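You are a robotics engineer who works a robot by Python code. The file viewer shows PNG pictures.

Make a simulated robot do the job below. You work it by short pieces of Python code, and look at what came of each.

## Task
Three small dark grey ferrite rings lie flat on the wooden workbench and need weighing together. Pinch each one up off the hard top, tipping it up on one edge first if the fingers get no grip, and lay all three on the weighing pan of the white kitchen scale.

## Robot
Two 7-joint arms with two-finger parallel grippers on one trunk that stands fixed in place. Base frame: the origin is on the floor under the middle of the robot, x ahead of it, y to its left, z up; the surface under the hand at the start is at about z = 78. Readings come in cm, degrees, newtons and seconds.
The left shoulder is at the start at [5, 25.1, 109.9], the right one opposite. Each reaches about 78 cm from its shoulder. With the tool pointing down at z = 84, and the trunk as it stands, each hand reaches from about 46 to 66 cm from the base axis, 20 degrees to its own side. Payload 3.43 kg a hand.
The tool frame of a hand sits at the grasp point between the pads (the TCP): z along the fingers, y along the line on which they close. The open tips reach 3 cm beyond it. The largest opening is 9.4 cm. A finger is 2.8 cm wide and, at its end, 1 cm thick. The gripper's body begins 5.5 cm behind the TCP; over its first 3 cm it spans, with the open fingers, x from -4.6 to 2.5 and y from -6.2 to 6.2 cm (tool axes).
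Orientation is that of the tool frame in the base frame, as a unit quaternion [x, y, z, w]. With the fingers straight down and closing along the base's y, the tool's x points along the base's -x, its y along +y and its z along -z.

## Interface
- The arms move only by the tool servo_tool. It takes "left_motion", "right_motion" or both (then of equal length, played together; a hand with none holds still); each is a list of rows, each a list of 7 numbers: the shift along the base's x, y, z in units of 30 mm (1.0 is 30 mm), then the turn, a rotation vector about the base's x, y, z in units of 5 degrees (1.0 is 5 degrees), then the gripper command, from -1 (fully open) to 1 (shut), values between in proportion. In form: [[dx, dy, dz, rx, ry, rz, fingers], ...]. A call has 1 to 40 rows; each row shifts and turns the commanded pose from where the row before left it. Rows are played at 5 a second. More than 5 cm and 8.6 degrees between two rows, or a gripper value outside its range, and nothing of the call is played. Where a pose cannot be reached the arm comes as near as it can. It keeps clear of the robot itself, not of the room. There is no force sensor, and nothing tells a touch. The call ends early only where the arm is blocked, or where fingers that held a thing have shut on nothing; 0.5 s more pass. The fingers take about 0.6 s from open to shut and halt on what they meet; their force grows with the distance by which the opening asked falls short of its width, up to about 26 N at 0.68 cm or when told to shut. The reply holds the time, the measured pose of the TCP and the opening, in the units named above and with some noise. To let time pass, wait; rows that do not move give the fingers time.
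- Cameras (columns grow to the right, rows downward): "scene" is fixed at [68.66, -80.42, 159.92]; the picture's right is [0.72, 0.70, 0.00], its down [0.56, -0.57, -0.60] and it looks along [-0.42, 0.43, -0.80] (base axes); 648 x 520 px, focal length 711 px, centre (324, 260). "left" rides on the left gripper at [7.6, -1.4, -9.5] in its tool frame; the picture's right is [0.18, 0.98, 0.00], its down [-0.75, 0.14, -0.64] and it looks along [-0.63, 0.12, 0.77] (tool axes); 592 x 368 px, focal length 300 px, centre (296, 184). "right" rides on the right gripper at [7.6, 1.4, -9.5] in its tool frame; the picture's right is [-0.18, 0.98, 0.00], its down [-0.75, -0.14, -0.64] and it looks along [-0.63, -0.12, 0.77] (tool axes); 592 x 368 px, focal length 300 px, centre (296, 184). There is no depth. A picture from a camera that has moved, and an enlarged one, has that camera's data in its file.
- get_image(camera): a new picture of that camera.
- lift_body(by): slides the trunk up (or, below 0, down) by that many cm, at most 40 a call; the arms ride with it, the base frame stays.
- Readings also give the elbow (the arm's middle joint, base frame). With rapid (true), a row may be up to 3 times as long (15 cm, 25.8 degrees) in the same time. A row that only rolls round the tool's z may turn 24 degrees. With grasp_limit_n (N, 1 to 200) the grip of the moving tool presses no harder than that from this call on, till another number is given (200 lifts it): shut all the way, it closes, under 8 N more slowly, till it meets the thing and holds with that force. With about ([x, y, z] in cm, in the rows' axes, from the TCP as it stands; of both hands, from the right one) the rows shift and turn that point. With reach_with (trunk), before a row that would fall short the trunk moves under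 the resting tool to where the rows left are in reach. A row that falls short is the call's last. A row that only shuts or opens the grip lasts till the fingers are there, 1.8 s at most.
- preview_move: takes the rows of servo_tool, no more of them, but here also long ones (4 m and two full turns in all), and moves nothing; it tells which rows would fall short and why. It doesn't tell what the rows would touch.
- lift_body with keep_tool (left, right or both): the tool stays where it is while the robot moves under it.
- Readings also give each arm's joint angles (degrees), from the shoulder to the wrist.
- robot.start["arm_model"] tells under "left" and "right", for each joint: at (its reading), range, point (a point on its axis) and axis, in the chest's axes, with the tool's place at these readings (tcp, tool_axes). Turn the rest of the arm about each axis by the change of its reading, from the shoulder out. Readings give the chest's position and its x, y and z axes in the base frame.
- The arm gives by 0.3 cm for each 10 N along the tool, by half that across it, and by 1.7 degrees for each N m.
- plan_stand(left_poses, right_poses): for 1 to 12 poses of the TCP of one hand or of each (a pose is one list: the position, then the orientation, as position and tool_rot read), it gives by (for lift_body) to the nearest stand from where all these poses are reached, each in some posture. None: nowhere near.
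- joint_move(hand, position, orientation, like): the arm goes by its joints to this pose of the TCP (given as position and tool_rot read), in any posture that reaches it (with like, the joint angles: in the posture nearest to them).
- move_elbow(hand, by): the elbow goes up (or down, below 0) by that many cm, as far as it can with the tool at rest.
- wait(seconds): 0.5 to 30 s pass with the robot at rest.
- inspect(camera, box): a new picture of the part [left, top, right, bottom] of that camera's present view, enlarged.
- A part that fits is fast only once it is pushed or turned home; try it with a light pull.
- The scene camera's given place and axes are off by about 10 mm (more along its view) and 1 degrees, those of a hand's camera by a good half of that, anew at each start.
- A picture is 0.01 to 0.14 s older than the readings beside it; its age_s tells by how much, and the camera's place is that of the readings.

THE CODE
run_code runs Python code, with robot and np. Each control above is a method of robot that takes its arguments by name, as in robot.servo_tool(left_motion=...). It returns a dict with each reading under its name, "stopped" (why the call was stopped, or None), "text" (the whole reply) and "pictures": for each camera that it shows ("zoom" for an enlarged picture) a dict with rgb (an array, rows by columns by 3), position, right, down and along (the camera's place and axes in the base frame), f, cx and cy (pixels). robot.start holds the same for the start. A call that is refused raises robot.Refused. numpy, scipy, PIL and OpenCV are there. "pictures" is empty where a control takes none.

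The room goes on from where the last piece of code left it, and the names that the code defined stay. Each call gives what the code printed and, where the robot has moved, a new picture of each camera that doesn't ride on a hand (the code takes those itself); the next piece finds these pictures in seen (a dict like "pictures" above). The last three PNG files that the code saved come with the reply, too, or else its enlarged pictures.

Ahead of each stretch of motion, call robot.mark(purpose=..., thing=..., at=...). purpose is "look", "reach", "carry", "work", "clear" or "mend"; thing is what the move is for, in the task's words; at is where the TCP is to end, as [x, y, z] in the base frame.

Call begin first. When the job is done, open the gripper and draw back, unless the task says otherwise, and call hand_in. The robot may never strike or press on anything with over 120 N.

Request:
begin()

```text
The code runs in /workdir/runs/start0.
t: 0.0
left_position: [39.84, -6.61, 105.72]
left_tool_rot: [0.0, 1.0, 0.0, 0.001]
left_finger_gap: 9.38
left_joint angles: [109.4, -4.3, -85.3, 73.2, -72.2, 98.4, -100.4]
left_elbow: [32.43, 20.79, 120.19]
right_position: [37.43, -41.04, 98.9]
right_tool_rot: [0.0, 1.0, 0.0, 0.0]
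right_finger_gap: 9.4
right_joint angles: [56.1, 72.3, -34.0, 109.6, -91.8, 115.2, -148.0]
right_elbow: [14.33, -53.1, 105.39]
trunk travel left (down, up): [-31.4, 11.7]
chest position: [-0.02, 0.03, 109.92]
chest axes: [[1.0, 0.0, 0.0], [0.0, 1.0, 0.0], [0.0, 0.0, 1.0]]
at 0 s; pictures: scene
```

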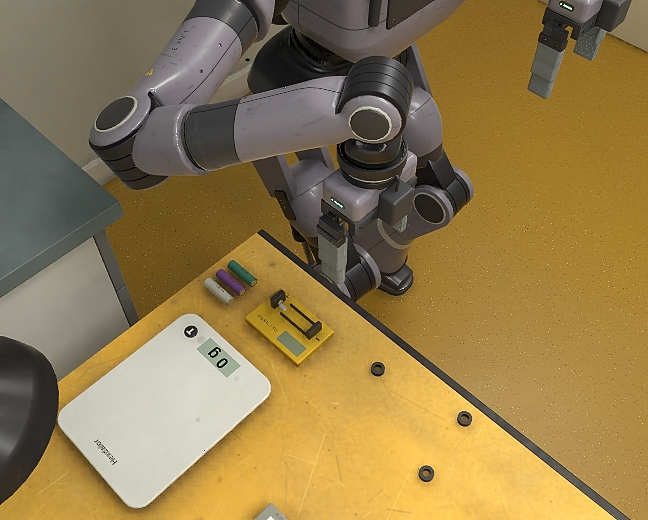

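```python
from PIL import Image
import json
print(robot.start.keys())
print(robot.start['text'])
p=robot.start['pictures']['scene']
print({k:v for k,v in p.items() if k!='rgb'})
print(robot.start['arm_model'])
def save(p,name): Image.fromarray(np.asarray(p['rgb']).astype(np.uint8)).save(name)
r=robot.get_image(camera='right'); pr0=r['pictures']['right']; save(pr0,'r0.png')
r=robot.get_image(camera='left'); pl0=r['pictures']['left']; save(pl0,'l0.png')
r=robot.inspect(camera='scene',box=[350,345,510,495]); z0=r['pictures']['zoom']; save(z0,'z0.png')
print({k:v for k,v in z0.items() if k!='rgb'}, z0['rgb'].shape)
```

```text
dict_keys(['stopped', 'text', 't', 'left_position', 'left_tool_rot', 'left_finger_gap', 'left_joint angles', 'left_elbow', 'right_position', 'right_tool_rot', 'right_finger_gap', 'right_joint angles', 'right_elbow', 'trunk travel left (down, up)', 'chest position', 'chest axes', 'pictures', 'arm_model'])
t: 0.0
left_position: [39.84, -6.61, 105.72]
left_tool_rot: [0.0, 1.0, 0.0, 0.001]
left_finger_gap: 9.38
left_joint angles: [109.4, -4.3, -85.3, 73.2, -72.2, 98.4, -100.4]
left_elbow: [32.43, 20.79, 120.19]
right_position: [37.43, -41.04, 98.9]
right_tool_rot: [0.0, 1.0, 0.0, 0.0]
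right_finger_gap: 9.4
right_joint angles: [56.1, 72.3, -34.0, 109.6, -91.8, 115.2, -148.0]
right_elbow: [14.33, -53.1, 105.39]
trunk travel left (down, up): [-31.4, 11.7]
chest position: [-0.02, 0.03, 109.92]
chest axes: [[1.0, 0.0, 0.0], [0.0, 1.0, 0.0], [0.0, 0.0, 1.0]]
{'position': array([ 68.66, -80.42, 159.92]), 'right': array([0.7174, 0.6966, 0.    ]), 'down': array([ 0.5575, -0.5741, -0.5997]), 'along': array([-0.4178,  0.4302, -0.8002]), 'f': 711.0, 'cx': 324.0, 'cy': 260.0, 'age_s': 0.05}
{'left': {'at': [109.41, -4.29, -85.31, 73.19, -72.21, 98.39, -100.37], 'range': [[-66.0, 170.0], [-23.0, 147.0], [-147.0, 147.0], [2.0, 144.0], [-164.0, 164.0], [-115.0, 115.0], [-172.0, 172.0]], 'point': [[5.0, 18.67, 0.0], [5.0, 25.11, 0.0], [13.4, 24.45, 2.96], [32.79, 20.9, 9.97], [36.3, 12.36, 11.92], [39.79, -6.69, 14.77], [39.79, -6.69, 9.27]], 'axis': [[0.0, -1.0, 0.0], [-0.3324, 0.0, 0.9432], [-0.9405, 0.0748, -0.3314], [0.3255, -0.0815, -0.942], [-0.1786, 0.973, -0.1459], [0.9836, 0.1805, -0.0002], [0.0002, 0.0001, 1.0]], 'slides': [False, False, False, False, False, False, False], 'tcp': [39.79, -6.69, -4.23], 'tool_axes': [[-1.0, -0.0005, 0.0002], [-0.0005, 1.0, -0.0001], [-0.0002, -0.0001, -1.0]]}, 'right': {'at': [56.09, 72.33, -33.98, 109.65, -91.78, 115.16, -147.96], 'range': [[-66.0, 170.0], [-23.0, 147.0], [-147.0, 147.0], [2.0, 144.0], [-164.0, 164.0], [-115.0, 115.0], [-172.0, 172.0]], 'point': [[5.0, -18.67, 0.0], [5.0, -25.11, 0.0], [7.25, -33.62, -1.51], [14.31, -53.13, -4.26], [22.46, -50.38, -0.4], [37.49, -40.98, 7.93], [37.49, -40.98, 2.43]], 'axis': [[0.0, -1.0, 0.0], [-0.5579, 0.0, -0.8299], [0.252, -0.9528, -0.1694], [-0.3439, -0.2518, 0.9046], [0.7672, 0.4802, 0.4253], [-0.5305, 0.8477, -0.0002], [0.0002, -0.0001, -1.0]], 'slides': [False, False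, False, False, False, False, False], 'tcp': [37.49, -40.98, -11.07], 'tool_axes': [[-1.0, 0.0, -0.0002], [0.0, 1.0, -0.0001], [0.0002, -0.0001, -1.0]]}}
{'position': array([ 68.66, -80.42, 159.92]), 'right': array([0.7174, 0.6966, 0.    ]), 'down': array([ 0.5575, -0.5741, -0.5997]), 'along': array([-0.4178,  0.4302, -0.8002]), 'f': 2464.9, 'cx': -43.5, 'cy': -294.7, 'age_s': 0.05} (520, 648, 3)
at 0 s; pictures: r0.png, l0.png, z0.png
```

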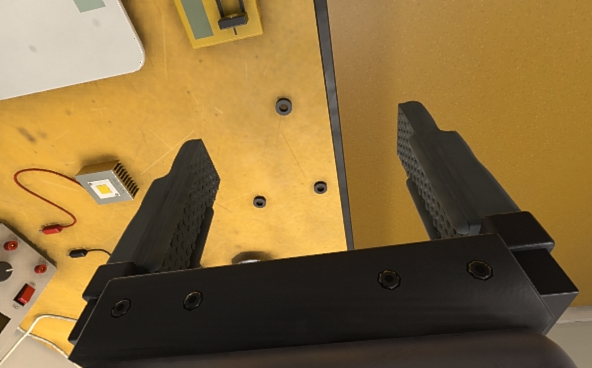

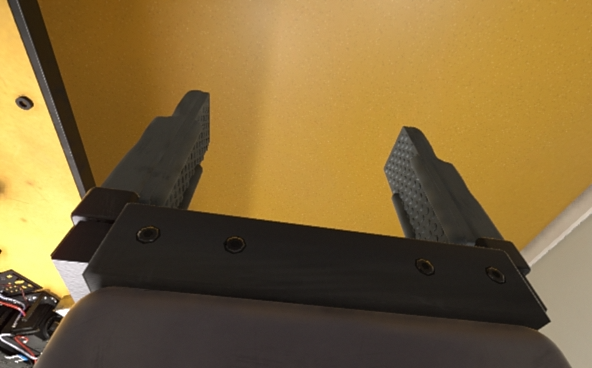

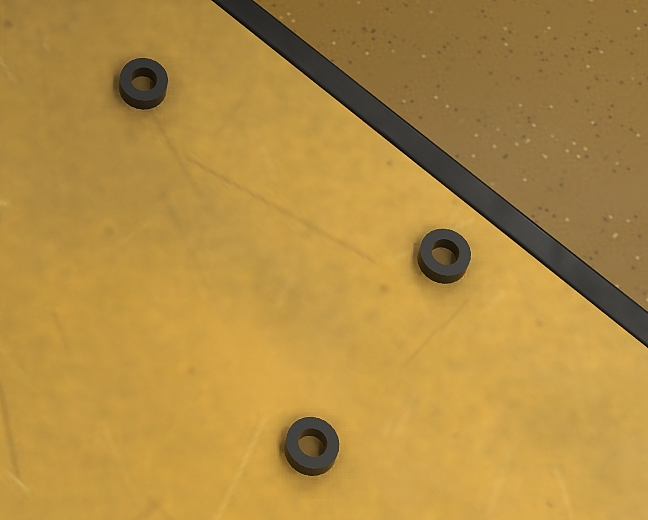

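```python
def ray(p,u,v):
    d=np.array(p['along'])+np.array(p['right'])*(u-p['cx'])/p['f']+np.array(p['down'])*(v-p['cy'])/p['f']
    return np.array(p['position'],float),d/np.linalg.norm(d)
def onz(p,u,v,z):
    o,d=ray(p,u,v); return o+d*(z-o[2])/d[2]
def proj(p,X):
    d=np.array(X,float)-p['position']; a=d@p['along']
    return np.array([p['cx']+p['f']*(d@p['right'])/a,p['cy']+p['f']*(d@p['down'])/a])
def tri(rs):
    A=np.zeros((3,3));b=np.zeros(3)
    for o,d in rs:
        M=np.eye(3)-np.outer(d,d);A+=M;b+=M@o
    X=np.linalg.solve(A,b)
    return X,[np.linalg.norm(np.cross(X-o,d)) for o,d in rs]
np.set_printoptions(precision=2,suppress=True)
S=robot.start['pictures']['scene']
print({k:v for k,v in pr0.items() if k!='rgb'})
for a,b in [((143.5,79),(283.5,105)),((445,251),(320.5,187)),((312.5,442),(259.5,201))]:
    print(onz(z0,*a,78.7),onz(pr0,*b,78.7),tri([ray(z0,*a),ray(pr0,*b)]))
for u,v in [(191,312),(273,387),(137,511),(56,418),(261,231),(620,519),(218,357),(190,331)]:
    print((u,v),onz(S,u,v,78),onz(S,u,v,80))
r=robot.inspect(camera='right',box=[230,85,350,220]); zr0=r['pictures']['zoom']; save(zr0,'zr0.png')
r=robot.inspect(camera='scene',box=[40,290,300,520]); zs=r['pictures']['zoom']; save(zs,'zs.png')
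r=robot.inspect(camera='scene',box=[392,400,500,487]); z1=r['pictures']['zoom']; save(z1,'z1.png')
```

```text
{'position': array([ 29.94, -39.46, 108.16]), 'right': array([0.19, 0.98, 0.  ]), 'down': array([ 0.75, -0.14,  0.64]), 'along': array([ 0.63, -0.12, -0.77]), 'f': 299.7, 'cx': 296.0, 'cy': 184.0, 'age_s': 0.023}
[ 43.24 -44.33  78.7 ] [ 43.32 -43.3   78.7 ] (array([ 43.29, -43.7 ,  78.13]), [np.float64(0.42475185010293737), np.float64(0.42475185010295147)])
[ 55.41 -42.01  78.7 ] [ 55.28 -41.    78.7 ] (array([ 55.47, -41.36,  78.15]), [np.float64(0.3996787546989904), np.float64(0.39967875469898256)])
[ 56.42 -50.63  78.7 ] [ 56.22 -49.4   78.7 ] (array([ 56.54, -49.97,  77.97]), [np.float64(0.44314685123098896), np.float64(0.44314685123099257)])
(191, 312) [ 19.04 -55.39  78.  ] [ 20.25 -56.    80.  ]
(273, 387) [ 35.28 -55.35  78.  ] [ 36.1  -55.96  80.  ]
(137, 511) [ 35.49 -76.83  78.  ] [ 36.3  -76.92  80.  ]
(56, 418) [ 19.14 -76.91  78.  ] [ 20.34 -76.99  80.  ]
(261, 231) [ 15.43 -39.04  78.  ] [ 16.72 -40.05  80.  ]
(620, 519) [ 75.41 -39.32  78.  ] [ 75.25 -40.32  80.  ]
(218, 357) [ 26.99 -57.38  78.  ] [ 28.   -57.95  80.  ]
(190, 331) [ 21.29 -57.41  78.  ] [ 22.45 -57.97  80.  ]
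at 0 s; pictures: zr0.png, zs.png, z1.png
```

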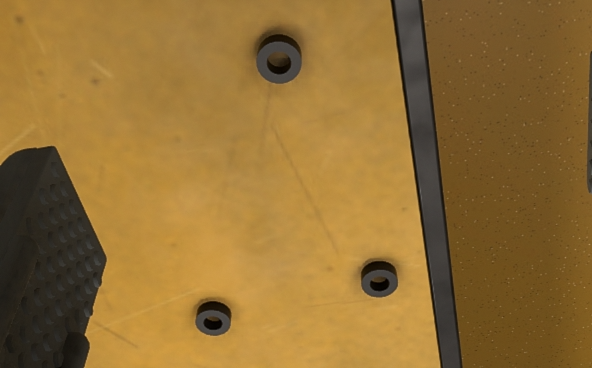

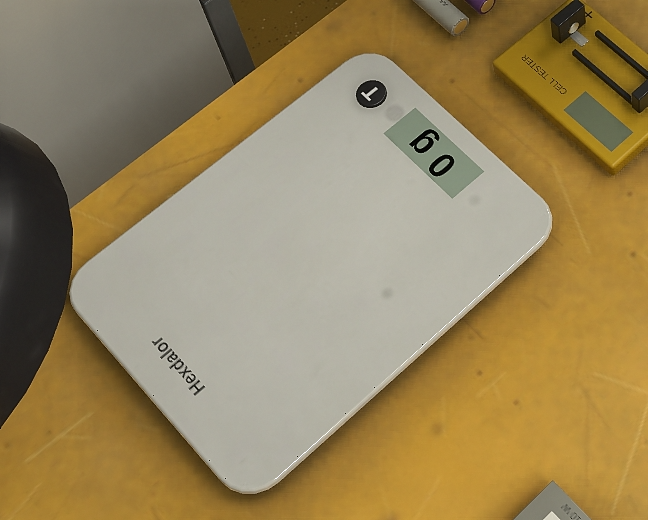

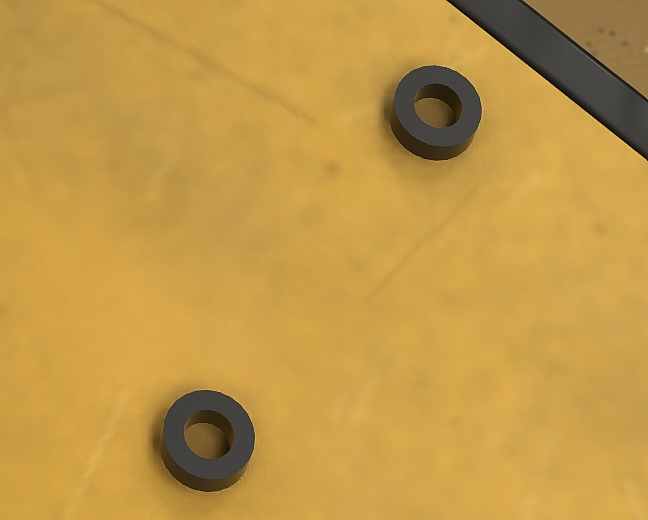

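```python
from scipy.spatial.transform import Rotation as R
R0=R.from_quat([0,1,0,0])
def ori(yaw): return R.from_euler('z',yaw,degrees=True)*R0
rings=[np.array([43.3,-43.5]),np.array([55.4,-41.2]),np.array([56.4,-49.7])]
for yaw in (0,-45,-90):
    q=list(ori(yaw).as_quat())
    poses=[[float(a[0]),float(a[1]),z]+q for a in rings for z in (81.1,88)]+[[28,-66,83]+q,[28,-66,89]+q]
    print(yaw,robot.plan_stand(right_poses=poses)['text'])
P=np.array(robot.start['right_position'])
way=[[43.3,-43.5,88],[43.3,-43.5,81.1],[43.3,-43.5,88],[28,-68,88],[28,-68,83],[28,-68,88],[55.4,-41.2,87],[55.4,-41.2,81.1],[55.4,-41.2,87],[28,-65,88],[56.4,-49.7,87],[56.4,-49.7,81.1]]
rows=[];cur=P
for i,w in enumerate(way):
    w=np.array(w); rows.append([float(x) for x in (w-cur)/3]+[0,0,-18 if i==0 else 0,0]);cur=w
print(robot.preview_move(right_motion=rows)['text'])
for u,v in [(213,0),(253,0),(648,345),(648,313)]: print(onz(z0,u,v,78))
r=robot.inspect(camera='right',box=[140,125,260,215]); fa=r['pictures']['zoom']; save(fa,'fa.png')
r=robot.inspect(camera='right',box=[360,90,480,180]); fb=r['pictures']['zoom']; save(fb,'fb.png')
r=robot.inspect(camera='scene',box=[285,205,393,292]); fs=r['pictures']['zoom']; save(fs,'fs.png')
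```

```text
0 by: None
-45 by: None
-90 by: None
every row is in reach
[ 42.68 -39.64  78.  ]
[ 43.78 -38.58  78.  ]
[ 62.5  -39.57  78.  ]
[ 61.83 -38.59  78.  ]
at 0 s; pictures: scene, fa.png, fb.png, fs.png
```

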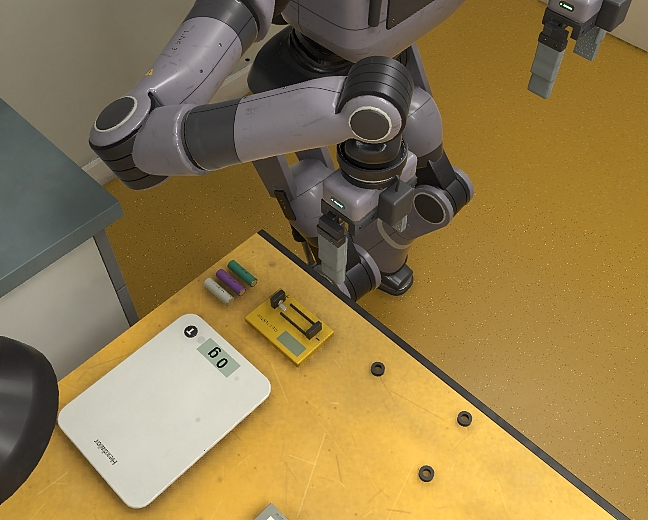

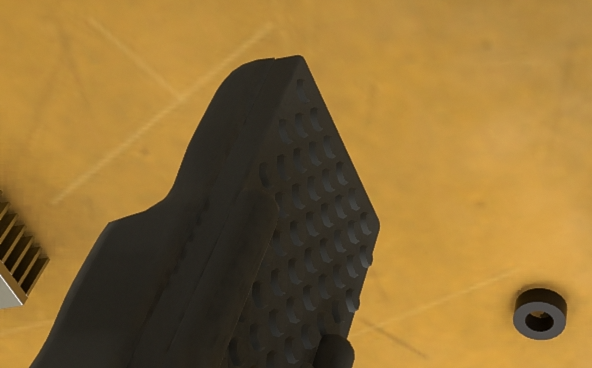

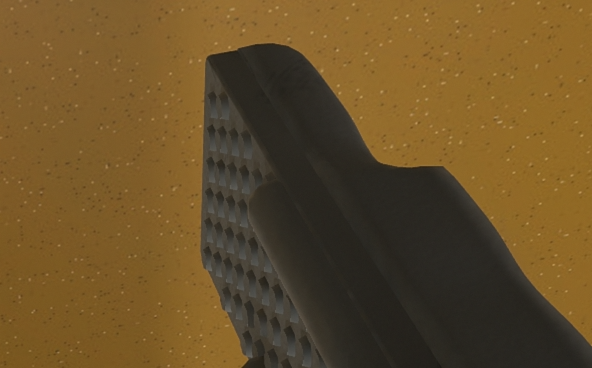

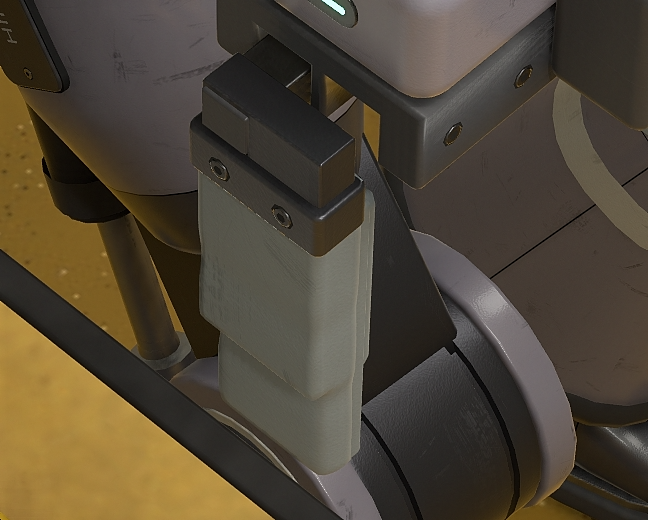

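```python
def totool(p,pos,q):
    Rm=R.from_quat(q).as_matrix()
    d=dict(p); d['position']=Rm.T@(np.array(p['position'])-np.array(pos))
    for k in('right','down','along'): d[k]=Rm.T@np.array(p[k])
    return d
pos=robot.start['right_position'];q=robot.start['right_tool_rot']
fat=totool(fa,pos,q);fbt=totool(fb,pos,q)
np.set_printoptions(precision=3,suppress=True)
print({k:v for k,v in fat.items() if k!='rgb'})
print(r['text'])
for p,uv,X in [(fat,(302,55),(1.4,-4.7,3)),(fat,(380,226),(-1.4,-4.7,3)),(fbt,(207,55),(1.4,4.7,3)),(fbt,(201,262),(-1.4,4.7,3))]:
    print(uv,proj(p,X),onz(p,*uv,3))
for yaw in (0,-90):
    q=list(ori(yaw).as_quat())
    for ps in [[float(a[0]),float(a[1]),z]+q for a in rings for z in (81.1,88)]+[[28,-66,83]+q,[28,-66,89]+q]:
        print(yaw,ps[:3],robot.plan_stand(right_poses=[ps])['text'])
```

```text
{'position': array([ 7.49,  1.58, -9.26]), 'right': array([-0.185,  0.983, -0.   ]), 'down': array([-0.753, -0.142, -0.642]), 'along': array([-0.631, -0.119,  0.767]), 'f': 1225.5, 'cx': 688.5, 'cy': 241.2, 'age_s': 0.023}
5.98 times; it has an f, cx and cy of its own
(302, 55) [246.132  31.505] [ 0.988 -4.192  3.   ]
(380, 226) [336.072 219.077] [-1.614 -4.184  3.   ]
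(207, 55) [187.746  29.288] [1.068 4.907 3.   ]
(201, 262) [182.994 248.699] [-1.635  4.915  3.   ]
0 [43.3, -43.5, 81.1] by: 0.0
0 [43.3, -43.5, 88] by: 0.0
0 [55.4, -41.2, 81.1] by: -10.0
0 [55.4, -41.2, 88] by: 0.0
0 [56.4, -49.7, 81.1] by: None
0 [56.4, -49.7, 88] by: None
0 [28, -66, 83] by: -10.0
0 [28, -66, 89] by: 0.0
-90 [43.3, -43.5, 81.1] by: 0.0
-90 [43.3, -43.5, 88] by: 0.0
-90 [55.4, -41.2, 81.1] by: -10.0
-90 [55.4, -41.2, 88] by: 0.0
-90 [56.4, -49.7, 81.1] by: None
-90 [56.4, -49.7, 88] by: None
-90 [28, -66, 83] by: -10.0
-90 [28, -66, 89] by: 0.0
at 0 s; pictures: scene
```

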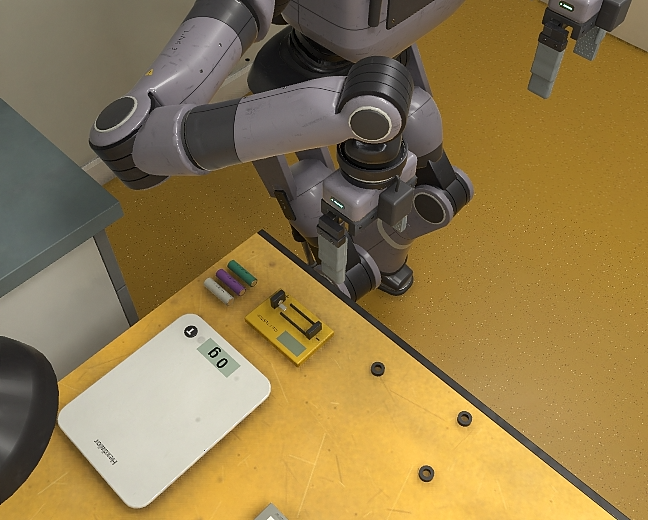

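```python
L=[]
for i in range(8):
    r=robot.get_image(camera='right'); p=r['pictures']['right']
    L.append(np.r_[p['position'],p['right'],p['down'],p['along']])
print(r.keys(), r['text'])
print(np.array(L))
print(robot.start['right_position'],robot.start['right_tool_rot'])
```

```text
dict_keys(['stopped', 'text', 'taken', 'pictures']) taken
[[ 29.94  -39.46  108.16    0.185   0.983   0.      0.753  -0.142   0.642
    0.631  -0.119  -0.767]
 [ 29.94  -39.46  108.16    0.185   0.983   0.      0.753  -0.142   0.642
    0.631  -0.119  -0.767]
 [ 29.94  -39.46  108.16    0.185   0.983   0.      0.753  -0.142   0.642
    0.631  -0.119  -0.767]
 [ 29.94  -39.46  108.16    0.185   0.983   0.      0.753  -0.142   0.642
    0.631  -0.119  -0.767]
 [ 29.94  -39.46  108.16    0.185   0.983   0.      0.753  -0.142   0.642
    0.631  -0.119  -0.767]
 [ 29.94  -39.46  108.16    0.185   0.983   0.      0.753  -0.142   0.642
    0.631  -0.119  -0.767]
 [ 29.94  -39.46  108.16    0.185   0.983   0.      0.753  -0.142   0.642
    0.631  -0.119  -0.767]
 [ 29.94  -39.46  108.16    0.185   0.983   0.      0.753  -0.142   0.642
    0.631  -0.119  -0.767]]
[37.43, -41.04, 98.9] [0.0, 1.0, 0.0, 0.0]
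at 0 s; pictures: none, as the robot has not moved
```

```python
cmd=np.array([37.47,-40.97,98.87]); cyaw=0.0; cg=-1.0
def ease(t): return t*t*(3-2*t)
def mkrows(pts,yaws,gs):
    rows=[];cur=cmd.copy();y=cyaw
    for p,a,g in zip(pts,yaws,gs):
        rows.append([float(x) for x in (np.array(p)-cur)/3]+[0.0,0.0,float((a-y)/5),float(g)]);cur=np.array(p,float);y=a
    return rows
def play(pts,yaws,gs,**kw):
    global cmd,cyaw,cg,last
    last=robot.servo_tool(right_motion=mkrows(pts,yaws,gs),**kw)
    cmd=np.array(pts[-1],float);cyaw=yaws[-1];cg=gs[-1]
    print('cmd',cmd,'| stopped',last['stopped'],'| t',last['t'],last['right_position'],last['right_tool_rot'],'gap',last['right_finger_gap'],last['right_joint angles'],'elbow',last['right_elbow'],'chest',last['chest position'])
    return last
def line(to,n,yaw=None,g=None):
    to=np.array(to,float); yaw=cyaw if yaw is None else yaw; g=cg if g is None else g
    s=[ease((i+1)/n) for i in range(n)]
    return [cmd+(to-cmd)*k for k in s],[cyaw+(yaw-cyaw)*k for k in s],[cg+(g-cg)*k for k in s]
robot.mark(purpose='reach',thing='first ferrite ring',at=[43.1,-43.7,86.0])
a=line([43.1,-43.7,86.0],17,yaw=-90,g=0.1)
print(robot.preview_move(right_motion=mkrows(*a))['text'])
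r1=play(*a)
pr1=robot.get_image(camera='right')['pictures']['right']; save(pr1,'r1.png')
print({k:v for k,v in totool(pr1,r1['right_position'],r1['right_tool_rot']).items() if k!='rgb'})
print(r1['pictures'].keys())
```

```text
every row is in reach
cmd [ 43.1 -43.7  86. ] | stopped None | t 3.8 [43.11, -43.62, 85.99] [0.708, 0.707, -0.002, 0.0] gap 4.38 [48.4, 66.7, -45.2, 94.5, -104.8, 96.8, -69.2] elbow [15.51, -51.94, 102.29] chest [-0.02, 0.03, 109.93]
{'position': array([ 7.826,  1.363, -9.286]), 'right': array([-0.184,  0.983, -0.   ]), 'down': array([-0.754, -0.141, -0.641]), 'along': array([-0.63 , -0.118,  0.767]), 'f': 299.7, 'cx': 296.0, 'cy': 184.0, 'age_s': 0.035}
dict_keys([])
at 4 s; pictures: scene, r1.png
```

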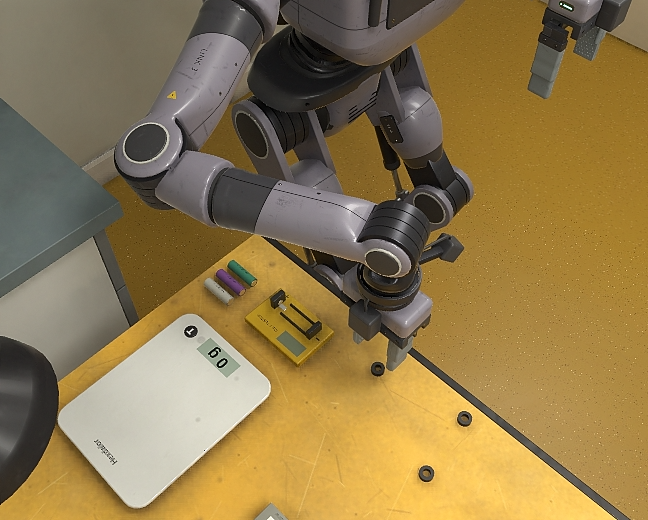

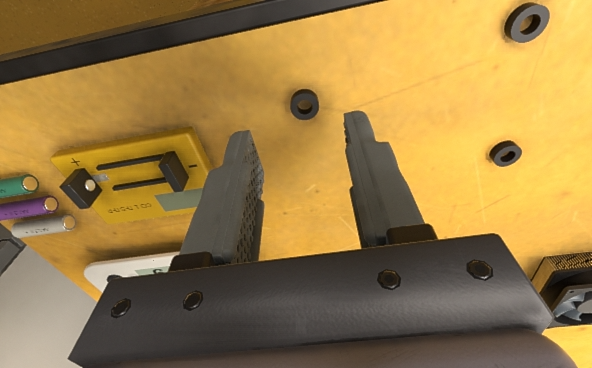

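```python
def zoom(cam,u,v,w=100):
    h=w*(368/592 if cam!='scene' else 520/648)
    W,H=(592,368) if cam!='scene' else (648,520)
    l=min(max(u-w/2,0),W-w);t=min(max(v-h/2,0),H-h)
    return robot.inspect(camera=cam,box=[int(l),int(t),int(l+w),int(t+h)])['pictures']['zoom']
def sheet(ps,name,cols=2):
    ims=[np.asarray(p['rgb'] if isinstance(p,dict) else p).astype(np.uint8) for p in ps]
    h=max(i.shape[0] for i in ims);w=max(i.shape[1] for i in ims)
    rows=(len(ims)+cols-1)//cols
    out=np.zeros((rows*h,cols*w,3),np.uint8)
    for k,i in enumerate(ims): out[k//cols*h:k//cols*h+i.shape[0],k%cols*w:k%cols*w+i.shape[1]]=i
    Image.fromarray(out).save(name)
A1=zoom('right',304,104);A2=zoom('right',527,24);A3=zoom('right',505,154)
F1=zoom('right',250,155);F2=zoom('right',355,135)
S1=zoom('scene',380,350,108)
sheet([A1,A2,A3],'a.png');sheet([F1,F2],'b.png');save(S1,'c.png')
print(pr1['position'],A1['position'],F1['position'])
```

```text
[ 44.51 -35.77  95.25] [ 44.51 -35.77  95.25] [ 44.51 -35.77  95.25]
at 4 s; pictures: a.png, b.png, c.png
```

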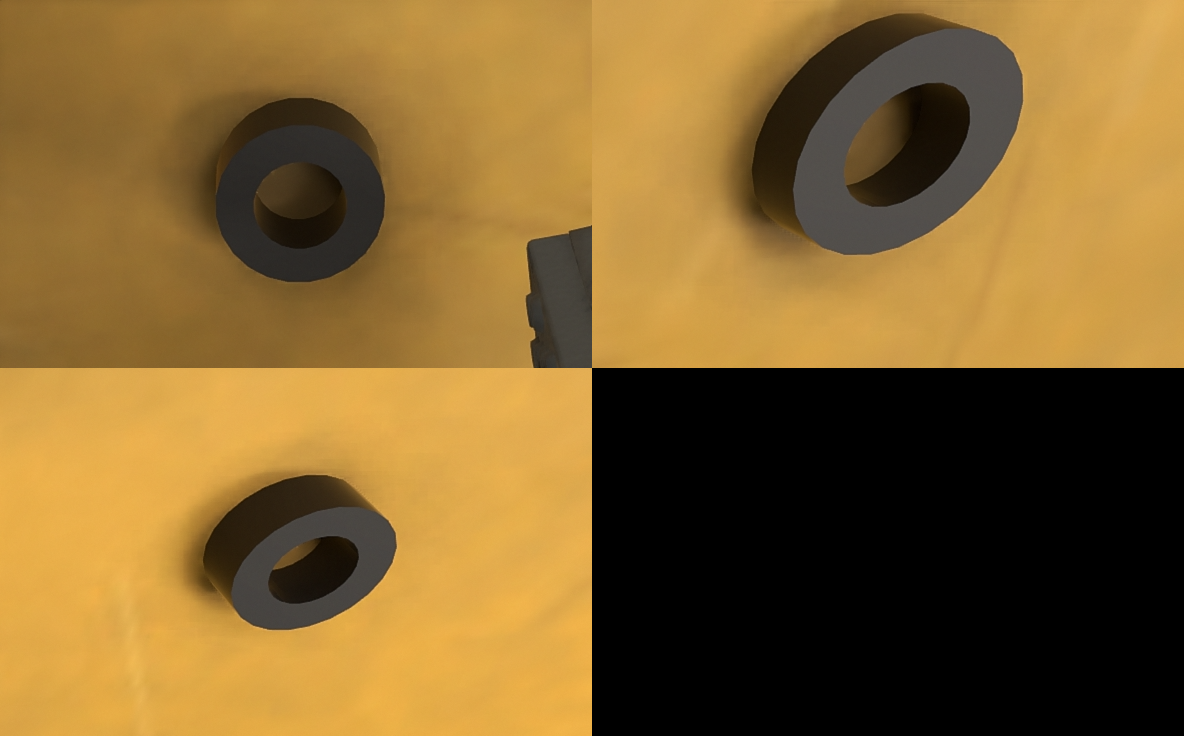

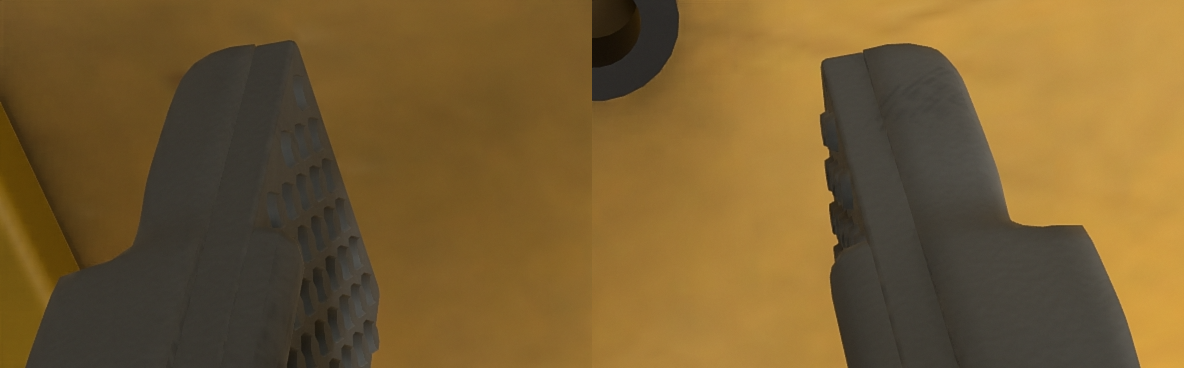

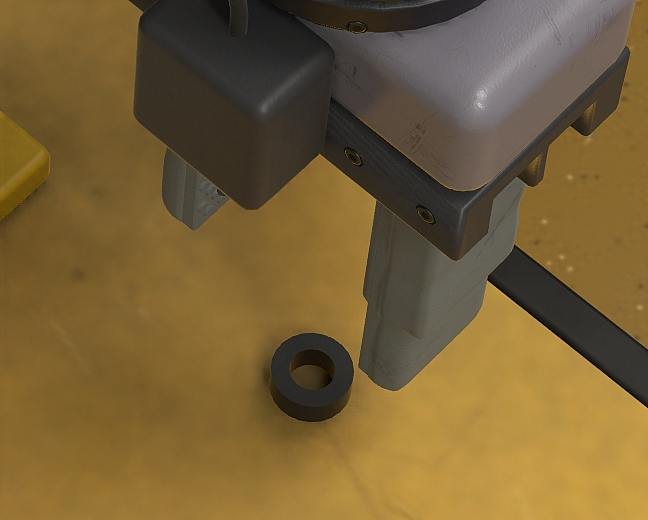

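```python
import cv2
from scipy.optimize import least_squares
from scipy import ndimage as ndi
def topface(p,u,v,rad):
    im=ndi.gaussian_filter(np.asarray(p['rgb']).astype(float),(0.7,0.7,0))
    yy,xx=np.mgrid[:im.shape[0],:im.shape[1]]
    near=(xx-u)**2+(yy-v)**2<rad**2
    g=(im[...,2]>0.75*im[...,0])&near
    lvl=np.percentile(im[...,2][g],60)
    m=g&(im[...,2]>0.72*lvl)
    lab,n=ndi.label(m);k=np.argmax(np.bincount(lab[lab>0]));m=ndi.binary_fill_holes(lab==k)
    c=max(cv2.findContours(m.astype(np.uint8),cv2.RETR_EXTERNAL,cv2.CHAIN_APPROX_NONE)[0],key=len)[:,0,:].astype(np.float32)
    e=cv2.fitEllipse(c)
    return np.array(e[0])+0.5,e,c+0.5
obs={}
for nm,p,u,v,rad in [('00',zr0,279,61,32),('01',zr0,379,280,28),('02',zr0,213,320,28),('10',A1,300,203,100),('11',A2,316,141,150),('12',A3,314,200,100),('s0',z0,143,80,35),('s1',z0,445,252,35),('s2',z0,312,443,38)]:
    c,e,ct=topface(p,u,v,rad);obs[nm]=(p,c,ct);print(nm,c,np.array(e[1]))
def nrm(p,uv): return np.array([(uv[0]-p['cx'])/p['f'],(uv[1]-p['cy'])/p['f']])
Cn=np.array([[-0.1845,0.983,0],[-0.7535,-0.1415,-0.642],[-0.631,-0.1185,0.767]]).T
Cn=R.from_matrix(Cn).as_matrix(); cn=np.array([7.63,1.43,-9.38])
Sn=R.from_matrix(np.array([S['right'],S['down'],S['along']]).T).as_matrix()
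views=[(np.array([37.46,-40.99,98.88]),ori(0)),(np.array([43.1,-43.66,86.0]),R.from_quat(r1['right_tool_rot']))]
fing=[(nrm(fa,(302,54)),1,-1,9.4),(nrm(fa,(380,226)),-1,-1,9.4),(nrm(fb,(206,55)),1,1,9.4),(nrm(fb,(201,262)),-1,1,9.4),
      (nrm(F1,(296,39)),1,-1,4.36),(nrm(F1,(380,296)),-1,-1,4.36),(nrm(F2,(821-592,58)),1,1,4.36)]
sfing=[(nrm(S1,(193,231)),1,-1,-1,4.36),(nrm(S1,(358,368)),1,-1,1,4.36)]
robs=[(vi,k,nrm(*obs[f'{vi}{k}'][:2])) for vi in (0,1) for k in range(3)]
def unpack(x):
    return cn+x[0:3],R.from_rotvec(x[3:6]).as_matrix()@Cn,S['position']+x[6:9],R.from_rotvec(x[9:12]).as_matrix()@Sn,[np.array([x[12+2*k],x[13+2*k],x[18]]) for k in range(3)],x[19],x[20],x[21]
def pr(c,C,X): d=C.T@(X-c); return d[:2]/d[2]
def res(x):
    c,C,s,Sm,Rs,w,dl,zt=unpack(x);o=[]
    V=[(views[i][0]+x[22+6*i:25+6*i],R.from_rotvec(x[25+6*i:28+6*i])*views[i][1]) for i in range(len(views))]
    for vi,k,n in robs: o+=list((pr(c,C,V[vi][1].inv().apply(Rs[k]-V[vi][0]))-n)/0.001)
    for k in range(3): o+=list((pr(s,Sm,Rs[k])-nrm(*obs[f's{k}'][:2]))/0.0003)
    for n,sx,sy,g in fing: o+=list((pr(c,C,np.array([sx*w,sy*(g/2+dl),zt]))-n)/0.002)
    for n,vi,sx,sy,g in sfing: o+=list((pr(s,Sm,V[vi][0]+V[vi][1].apply([sx*w,sy*(g/2+dl),zt]))-n)/0.0006)
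    o+=list(x[0:3]/0.4)+list(x[3:6]/0.008)+list(x[6:9]/1.0)+list(x[9:12]/0.015)+[(w-1.4)/0.1,dl/0.1,(zt-3)/0.04]
    for i in range(len(views)): o+=list(x[22+6*i:25+6*i]/0.04)+list(x[25+6*i:28+6*i]/0.002)
    return np.array(o)
def solve():
    x0=np.r_[np.zeros(12),np.ravel(rings),78.7,1.4,0,3,np.zeros(6*len(views))]
    s=least_squares(res,x0);sd=np.sqrt(np.diag(np.linalg.inv(s.jac.T@s.jac)))
    print('cost',s.cost);print('cam',s.x[:3],np.degrees(s.x[3:6]),'scene',s.x[6:9],np.degrees(s.x[9:12]));print('rings',s.x[12:19],sd[12:19]);print('finger',s.x[19:22]);return s
sol=solve();print(sol.fun)
```

```text
00 [278.972  61.952] [39.483 42.063]
01 [379.558 282.723] [24.871 32.968]
02 [213.056 322.201] [22.629 31.63 ]
10 [300.18  203.071] [153.462 164.825]
11 [315.708 141.334] [166.618 271.061]
12 [313.459 199.77 ] [101.189 173.273]
s0 [143.702  80.176] [40.255 44.767]
s1 [445.212 252.773] [42.828 48.783]
s2 [312.506 443.394] [47.292 51.28 ]
cost 4.992793435463418
cam [ 0.555 -0.101 -0.469] [ 0.053 -0.122  0.259] scene [ 0.219 -0.188  0.52 ] [ 0.31  -0.124  0.074]
rings [ 43.359 -43.753  55.666 -41.405  56.686 -50.117  78.517] [0.042 0.048 0.089 0.066 0.096 0.084 0.094]
finger [1.394 0.083 3.006]
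[-0.224  0.097  0.102  0.202  0.094 -0.277  0.149 -0.115 -0.201 -0.033
  0.083  0.173 -0.144 -0.281  0.174  0.167  0.065 -0.032 -0.687 -0.561
  0.106  0.405  0.628  0.561  0.245 -0.904 -0.045 -0.421  0.389  0.183
 -0.548  0.627  0.411  0.512 -0.609 -0.239  1.388 -0.253 -1.173  0.116
 -0.267  0.566  0.219 -0.188  0.52   0.361 -0.144  0.086 -0.056  0.828
  0.138  0.049 -0.094  0.009 -0.02  -0.009  0.033 -0.057  0.102 -0.03
 -0.145  0.069 -0.072]
at 4 s; pictures: none, as the robot has not moved
```

```python
def handcam(p,pos,rot):
    c,C=unpack(sol.x)[:2];M=rot.as_matrix()@C
    d=dict(p);d.update(position=np.array(pos)+rot.apply(c),right=M[:,0],down=M[:,1],along=M[:,2]);return d
def scenecam(p):
    s,M=unpack(sol.x)[2:4];d=dict(p);d.update(position=s,right=M[:,0],down=M[:,1],along=M[:,2]);return d
RS=unpack(sol.x)[4]
outs=[]
for k,p in enumerate([A1,A2,A3]):
    pc=handcam(p,*views[1]);pts=np.array([onz(pc,*uv,RS[k][2]) for uv in obs[f'1{k}'][2]])
    rad=np.linalg.norm(pts-RS[k],axis=1).mean();print('radius',rad)
    im=np.array(p['rgb']).astype(np.uint8).copy()
    for h,col in[(0,(0,255,0)),(0.6,(255,0,0)),(0.7,(255,255,255)),(0.8,(0,0,255))]:
        for t in np.linspace(0,2*np.pi,60):
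            u,v=proj(pc,RS[k]+[(rad+.02)*np.cos(t),(rad+.02)*np.sin(t),-h])
            if 0<=v<368: im[int(v),int(u)]=col
    outs.append(cv2.resize(im[:300,140:450],None,fx=2,fy=2,interpolation=cv2.INTER_NEAREST))
sheet(outs,'a.png',3)
B1=zoom('right',135,270,120);save(B1,'b.png')
B2=zoom('scene',240,380,108);save(B2,'c.png')
```

```text
radius 0.8772541234594982
radius 0.8860569911022838
radius 0.8732287834083821
at 4 s; pictures: a.png, b.png, c.png
```

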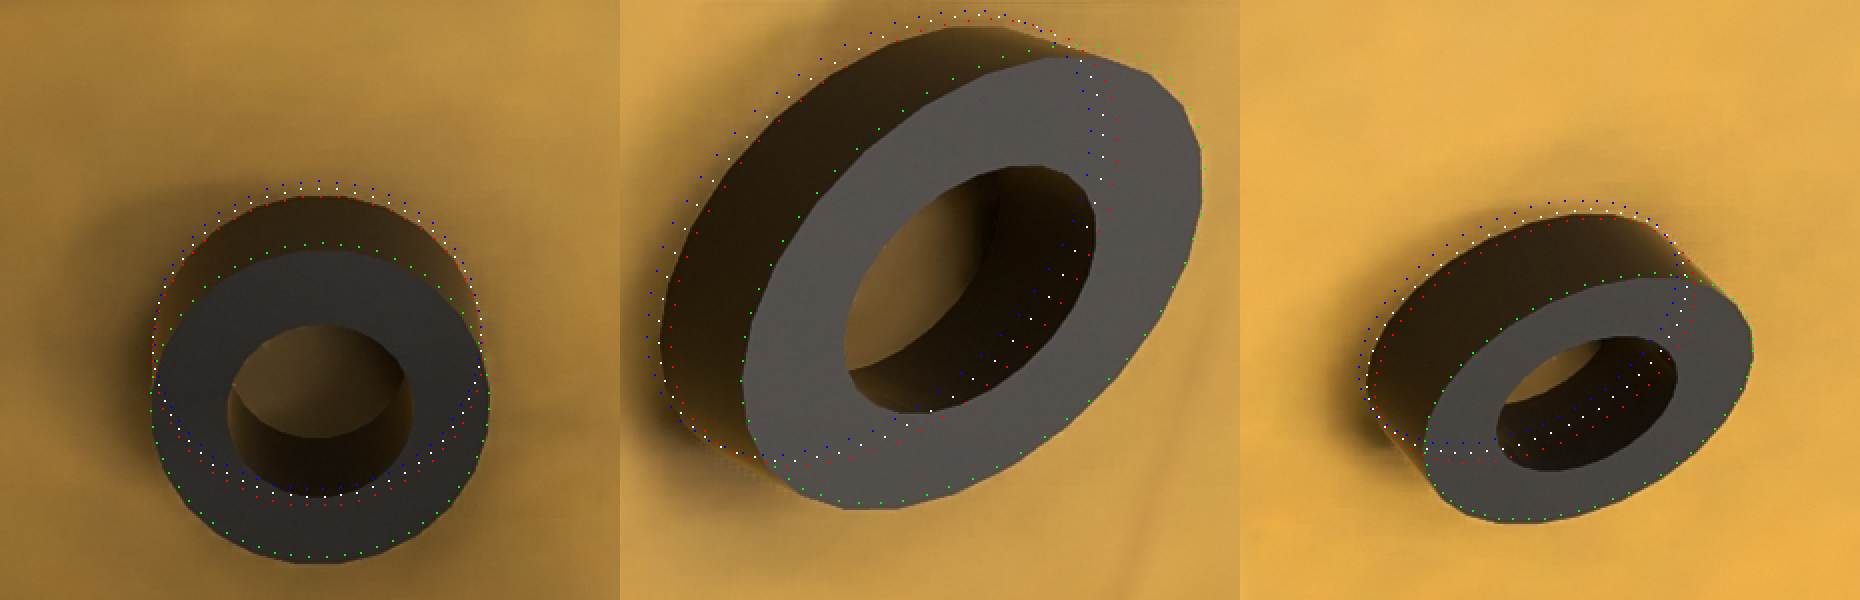

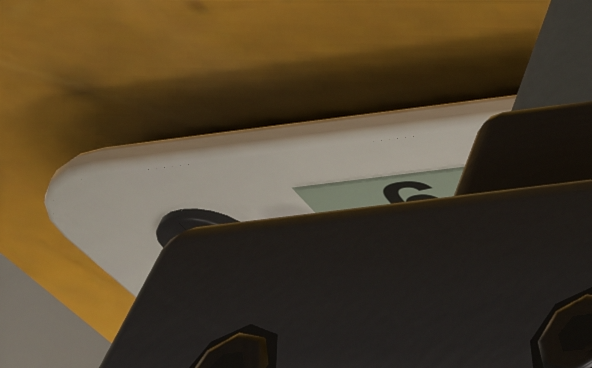

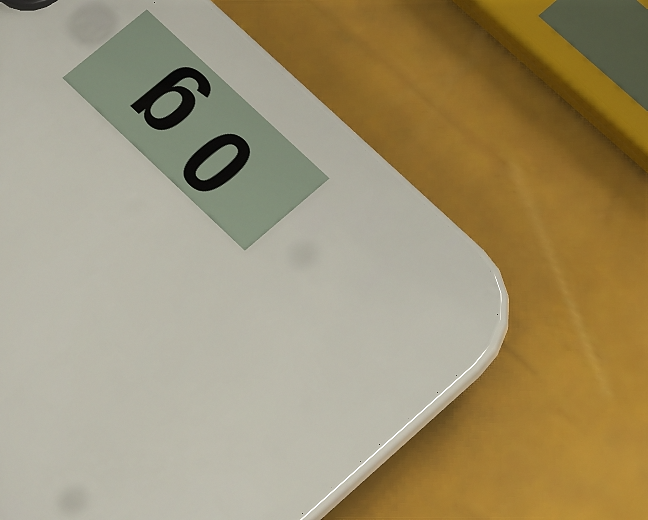

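```python
print('scale top',tri([ray(handcam(B1,*views[1]),292,187),ray(scenecam(B2),147,9)]))
print('scale top',tri([ray(handcam(pr0,*views[0]),105.5,5.5),ray(scenecam(B2),329,178)]),tri([ray(handcam(pr0,*views[0]),79,13),ray(scenecam(B2),245,250)]),tri([ray(handcam(pr0,*views[0]),33,48),ray(scenecam(B2),73,499)]))
robot.mark(purpose='reach',thing='first ferrite ring',at=[43.36,-43.77,81.05])
r2=play(*line([43.36,-43.77,81.05],8,g=0.3))
pr2=robot.get_image(camera='right')['pictures']['right']; save(pr2,'r1.png')
uv=proj(handcam(pr2,cmd,R.from_quat(r2['right_tool_rot'])),RS[0]);print(uv)
C1=zoom('right',*uv,120);save(C1,'a.png')
print(proj(handcam(C1,cmd,R.from_quat(r2['right_tool_rot'])),RS[0]))
S2=zoom('scene',380,360,108);save(S2,'b.png')
```

```text
scale top (array([ 25.015, -56.312,  79.724]), [np.float64(0.00624514133475395), np.float64(0.00624514133476449)])
scale top (array([ 30.94 , -56.322,  79.698]), [np.float64(0.0486708961434557), np.float64(0.04867089614346249)]) (array([ 31.018, -58.756,  79.869]), [np.float64(0.06276869877030805), np.float64(0.06276869877032878)]) (array([ 32.736, -64.855,  79.706]), [np.float64(0.031042915951944534), np.float64(0.03104291595194896)])
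cmd [ 43.36 -43.77  81.05] | stopped None | t 5.7 [43.29, -43.63, 81.15] [0.708, 0.707, -0.002, -0.001] gap 3.3 [44.1, 64.9, -47.5, 91.1, -107.7, 90.2, -70.6] elbow [15.66, -51.52, 101.18] chest [-0.02, 0.03, 109.93]
[301.152 150.71 ]
[296.782 185.051]
at 6 s; pictures: scene, r1.png, a.png, b.png
```

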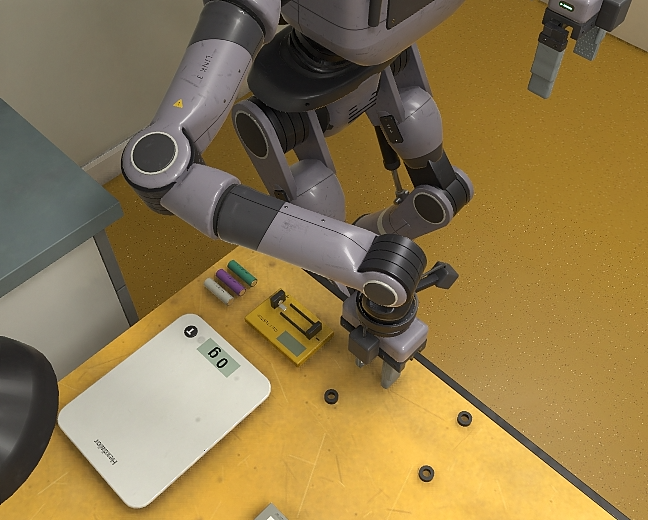

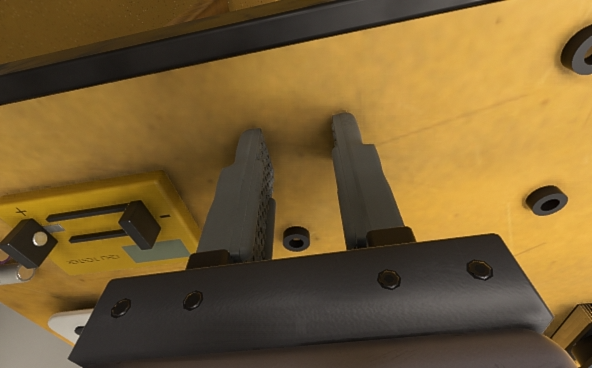

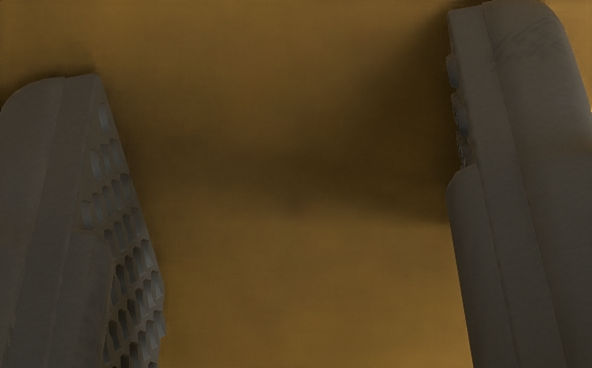

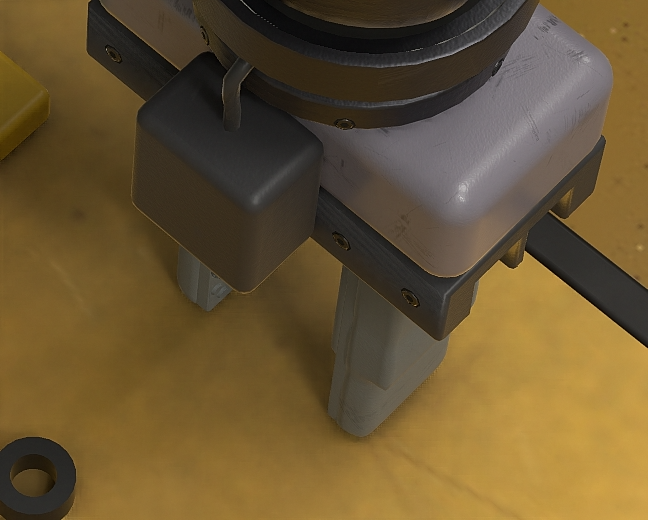

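```python
def scene_ring(X,w=108):
    uv=proj(scenecam(S),X);p=zoom('scene',*uv,w);pc=scenecam(p)
    c,e,ct=topface(p,*proj(pc,X),70);return onz(pc,*c,X[2]),p
def hand_ring(X,pos,rot,rad=130):
    uv=proj(handcam(pr1,pos,rot),X);p=zoom('right',*uv,100);pc=handcam(p,pos,rot)
    c,e,ct=topface(p,*proj(pc,X),rad);return onz(pc,*c,X[2]),p,c
X=onz(scenecam(S),331.5,395.5,RS[0][2]);print(X)
ps=[]
for Y in [X,RS[1],RS[2]]:
    a,p=scene_ring(Y);print('scene',a);ps.append(p)
v2=((cmd+np.array(r2['right_position']))/2,R.from_quat(r2['right_tool_rot']))
hs=[]
for Y in [X,RS[2]]:
    a,p,c=hand_ring(Y,*v2,rad=150);print('hand',a,c);hs.append((p,c))
print('cam given',pr2['position'],pr2['position']-v2[1].apply(cn))
sheet([h[0] for h in hs],'a.png');sheet(ps,'b.png',3)
def fk(r):
    m=robot.start['arm_model']['right'];T=np.eye(4)
    for a0,a,pt,ax in zip(m['at'],r['right_joint angles'],m['point'],m['axis']):
        Rm=R.from_rotvec(np.radians(a-a0)*np.array(ax)/np.linalg.norm(ax)).as_matrix();M=np.eye(4);M[:3,:3]=Rm;M[:3,3]=np.array(pt)-Rm@pt;T=T@M
    return (T@np.r_[m['tcp'],1])[:3]+r['chest position']
print(fk(r1),fk(r2))
```

```text
[ 41.753 -50.765  78.517]
scene [ 41.76  -50.793  78.517]
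scene [ 55.658 -41.391  78.517]
scene [ 56.681 -50.105  78.517]
hand [ 41.728 -50.72   78.517] [298.415 183.591]
hand [ 56.668 -50.022  78.517] [344.894 181.46 ]
cam given [ 44.77 -36.12  90.55] [ 43.289 -43.761  81.187]
[ 43.119 -43.518  86.089] [ 43.352 -43.725  81.132]
at 6 s; pictures: a.png, b.png
```

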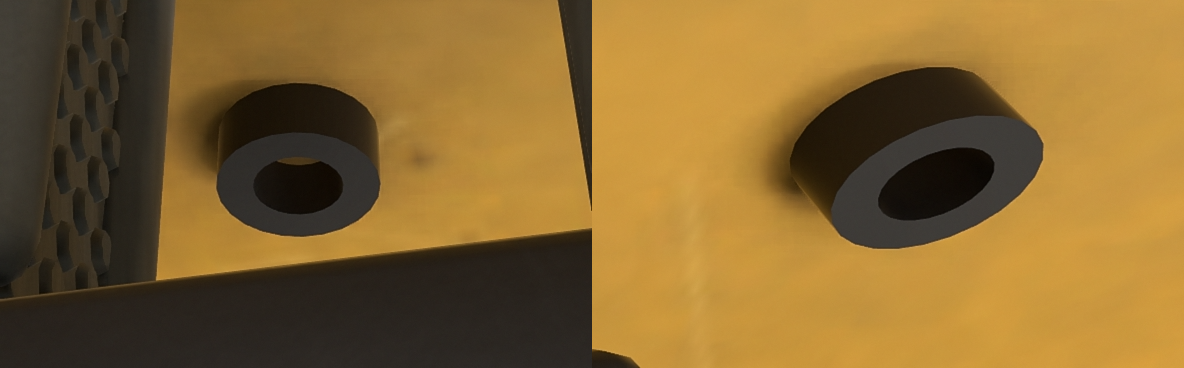

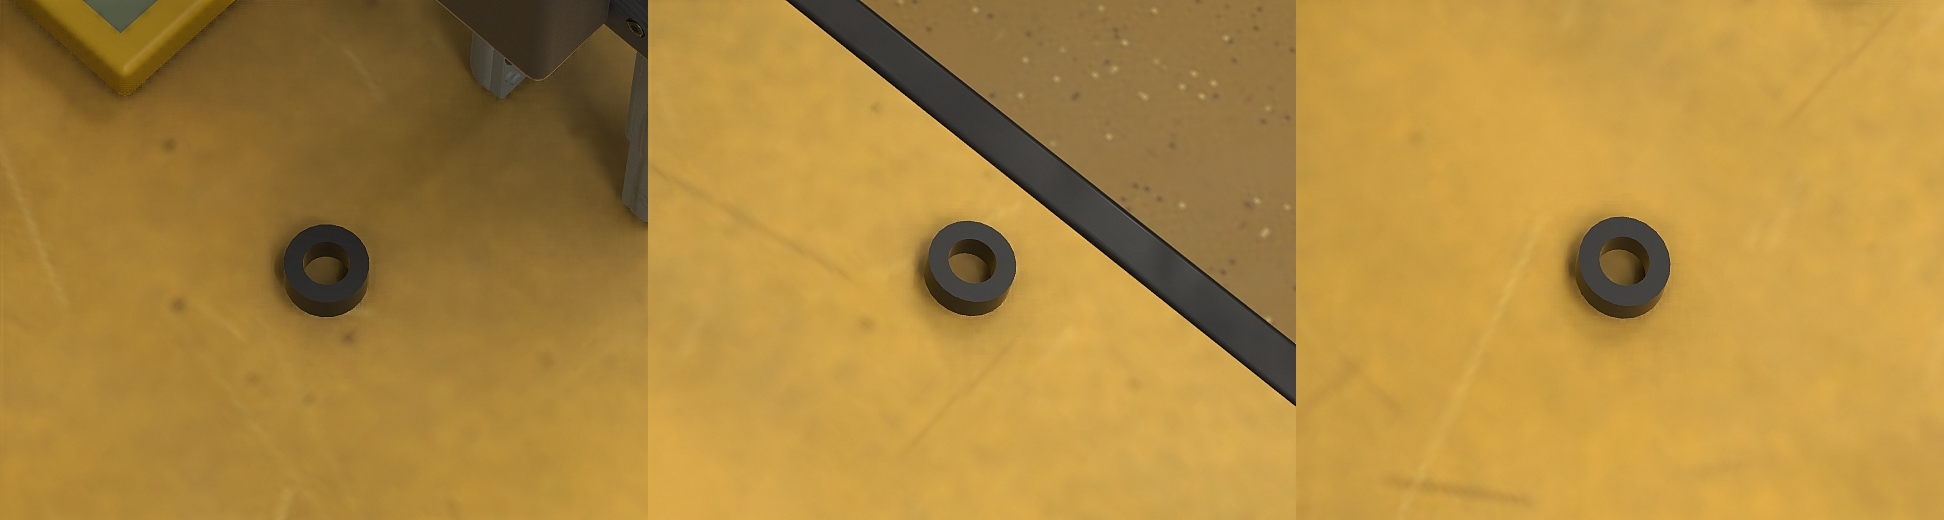

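```python
def bez(ctrl,n,yaw=None,g=None,gspan=(0,1)):
    from math import comb
    P=np.array([cmd]+[np.array(c,float) for c in ctrl]);m=len(P)-1
    t=np.linspace(0,1,600);B=sum(comb(m,i)*((1-t)**(m-i)*t**i)[:,None]*P[i] for i in range(m+1))
    s=np.r_[0,np.cumsum(np.linalg.norm(np.diff(B,axis=0),axis=1))];s/=s[-1]
    ks=[ease((i+1)/n) for i in range(n)]
    yaw=cyaw if yaw is None else yaw; g=cg if g is None else g
    return [np.array([np.interp(k,s,B[:,j]) for j in range(3)]) for k in ks],[cyaw+(yaw-cyaw)*k for k in ks],[cg+(g-cg)*float(np.clip((k-gspan[0])/(gspan[1]-gspan[0]),0,1)) for k in ks]
T=np.array([41.77,-50.82,81.0])
robot.mark(purpose='mend',thing='first ferrite ring, at its new place',at=[float(v) for v in T])
r3=play(*bez([cmd+[0,0,2.5],T+[0,0,2.5],T],9))
pr3=robot.get_image(camera='right')['pictures']['right']; save(pr3,'r1.png')
print(fk(r3),pr3['position']-R.from_quat(r3['right_tool_rot']).apply(cn))
C1=zoom('right',301,150,120);save(C1,'a.png')
S2=zoom('scene',335,385,108);save(S2,'b.png')
```

```text
cmd [ 41.77 -50.82  81.  ] | stopped None | t 7.9 [41.64, -50.96, 80.97] [0.708, 0.707, -0.001, -0.001] gap 3.31 [41.1, 71.7, -46.0, 84.7, -103.4, 85.7, -82.0] elbow [13.12, -52.79, 102.72] chest [-0.04, 0.05, 109.93]
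[ 41.633 -50.87   81.013] [ 41.693 -50.708  81.014]
at 8 s; pictures: scene, r1.png, a.png, b.png
```

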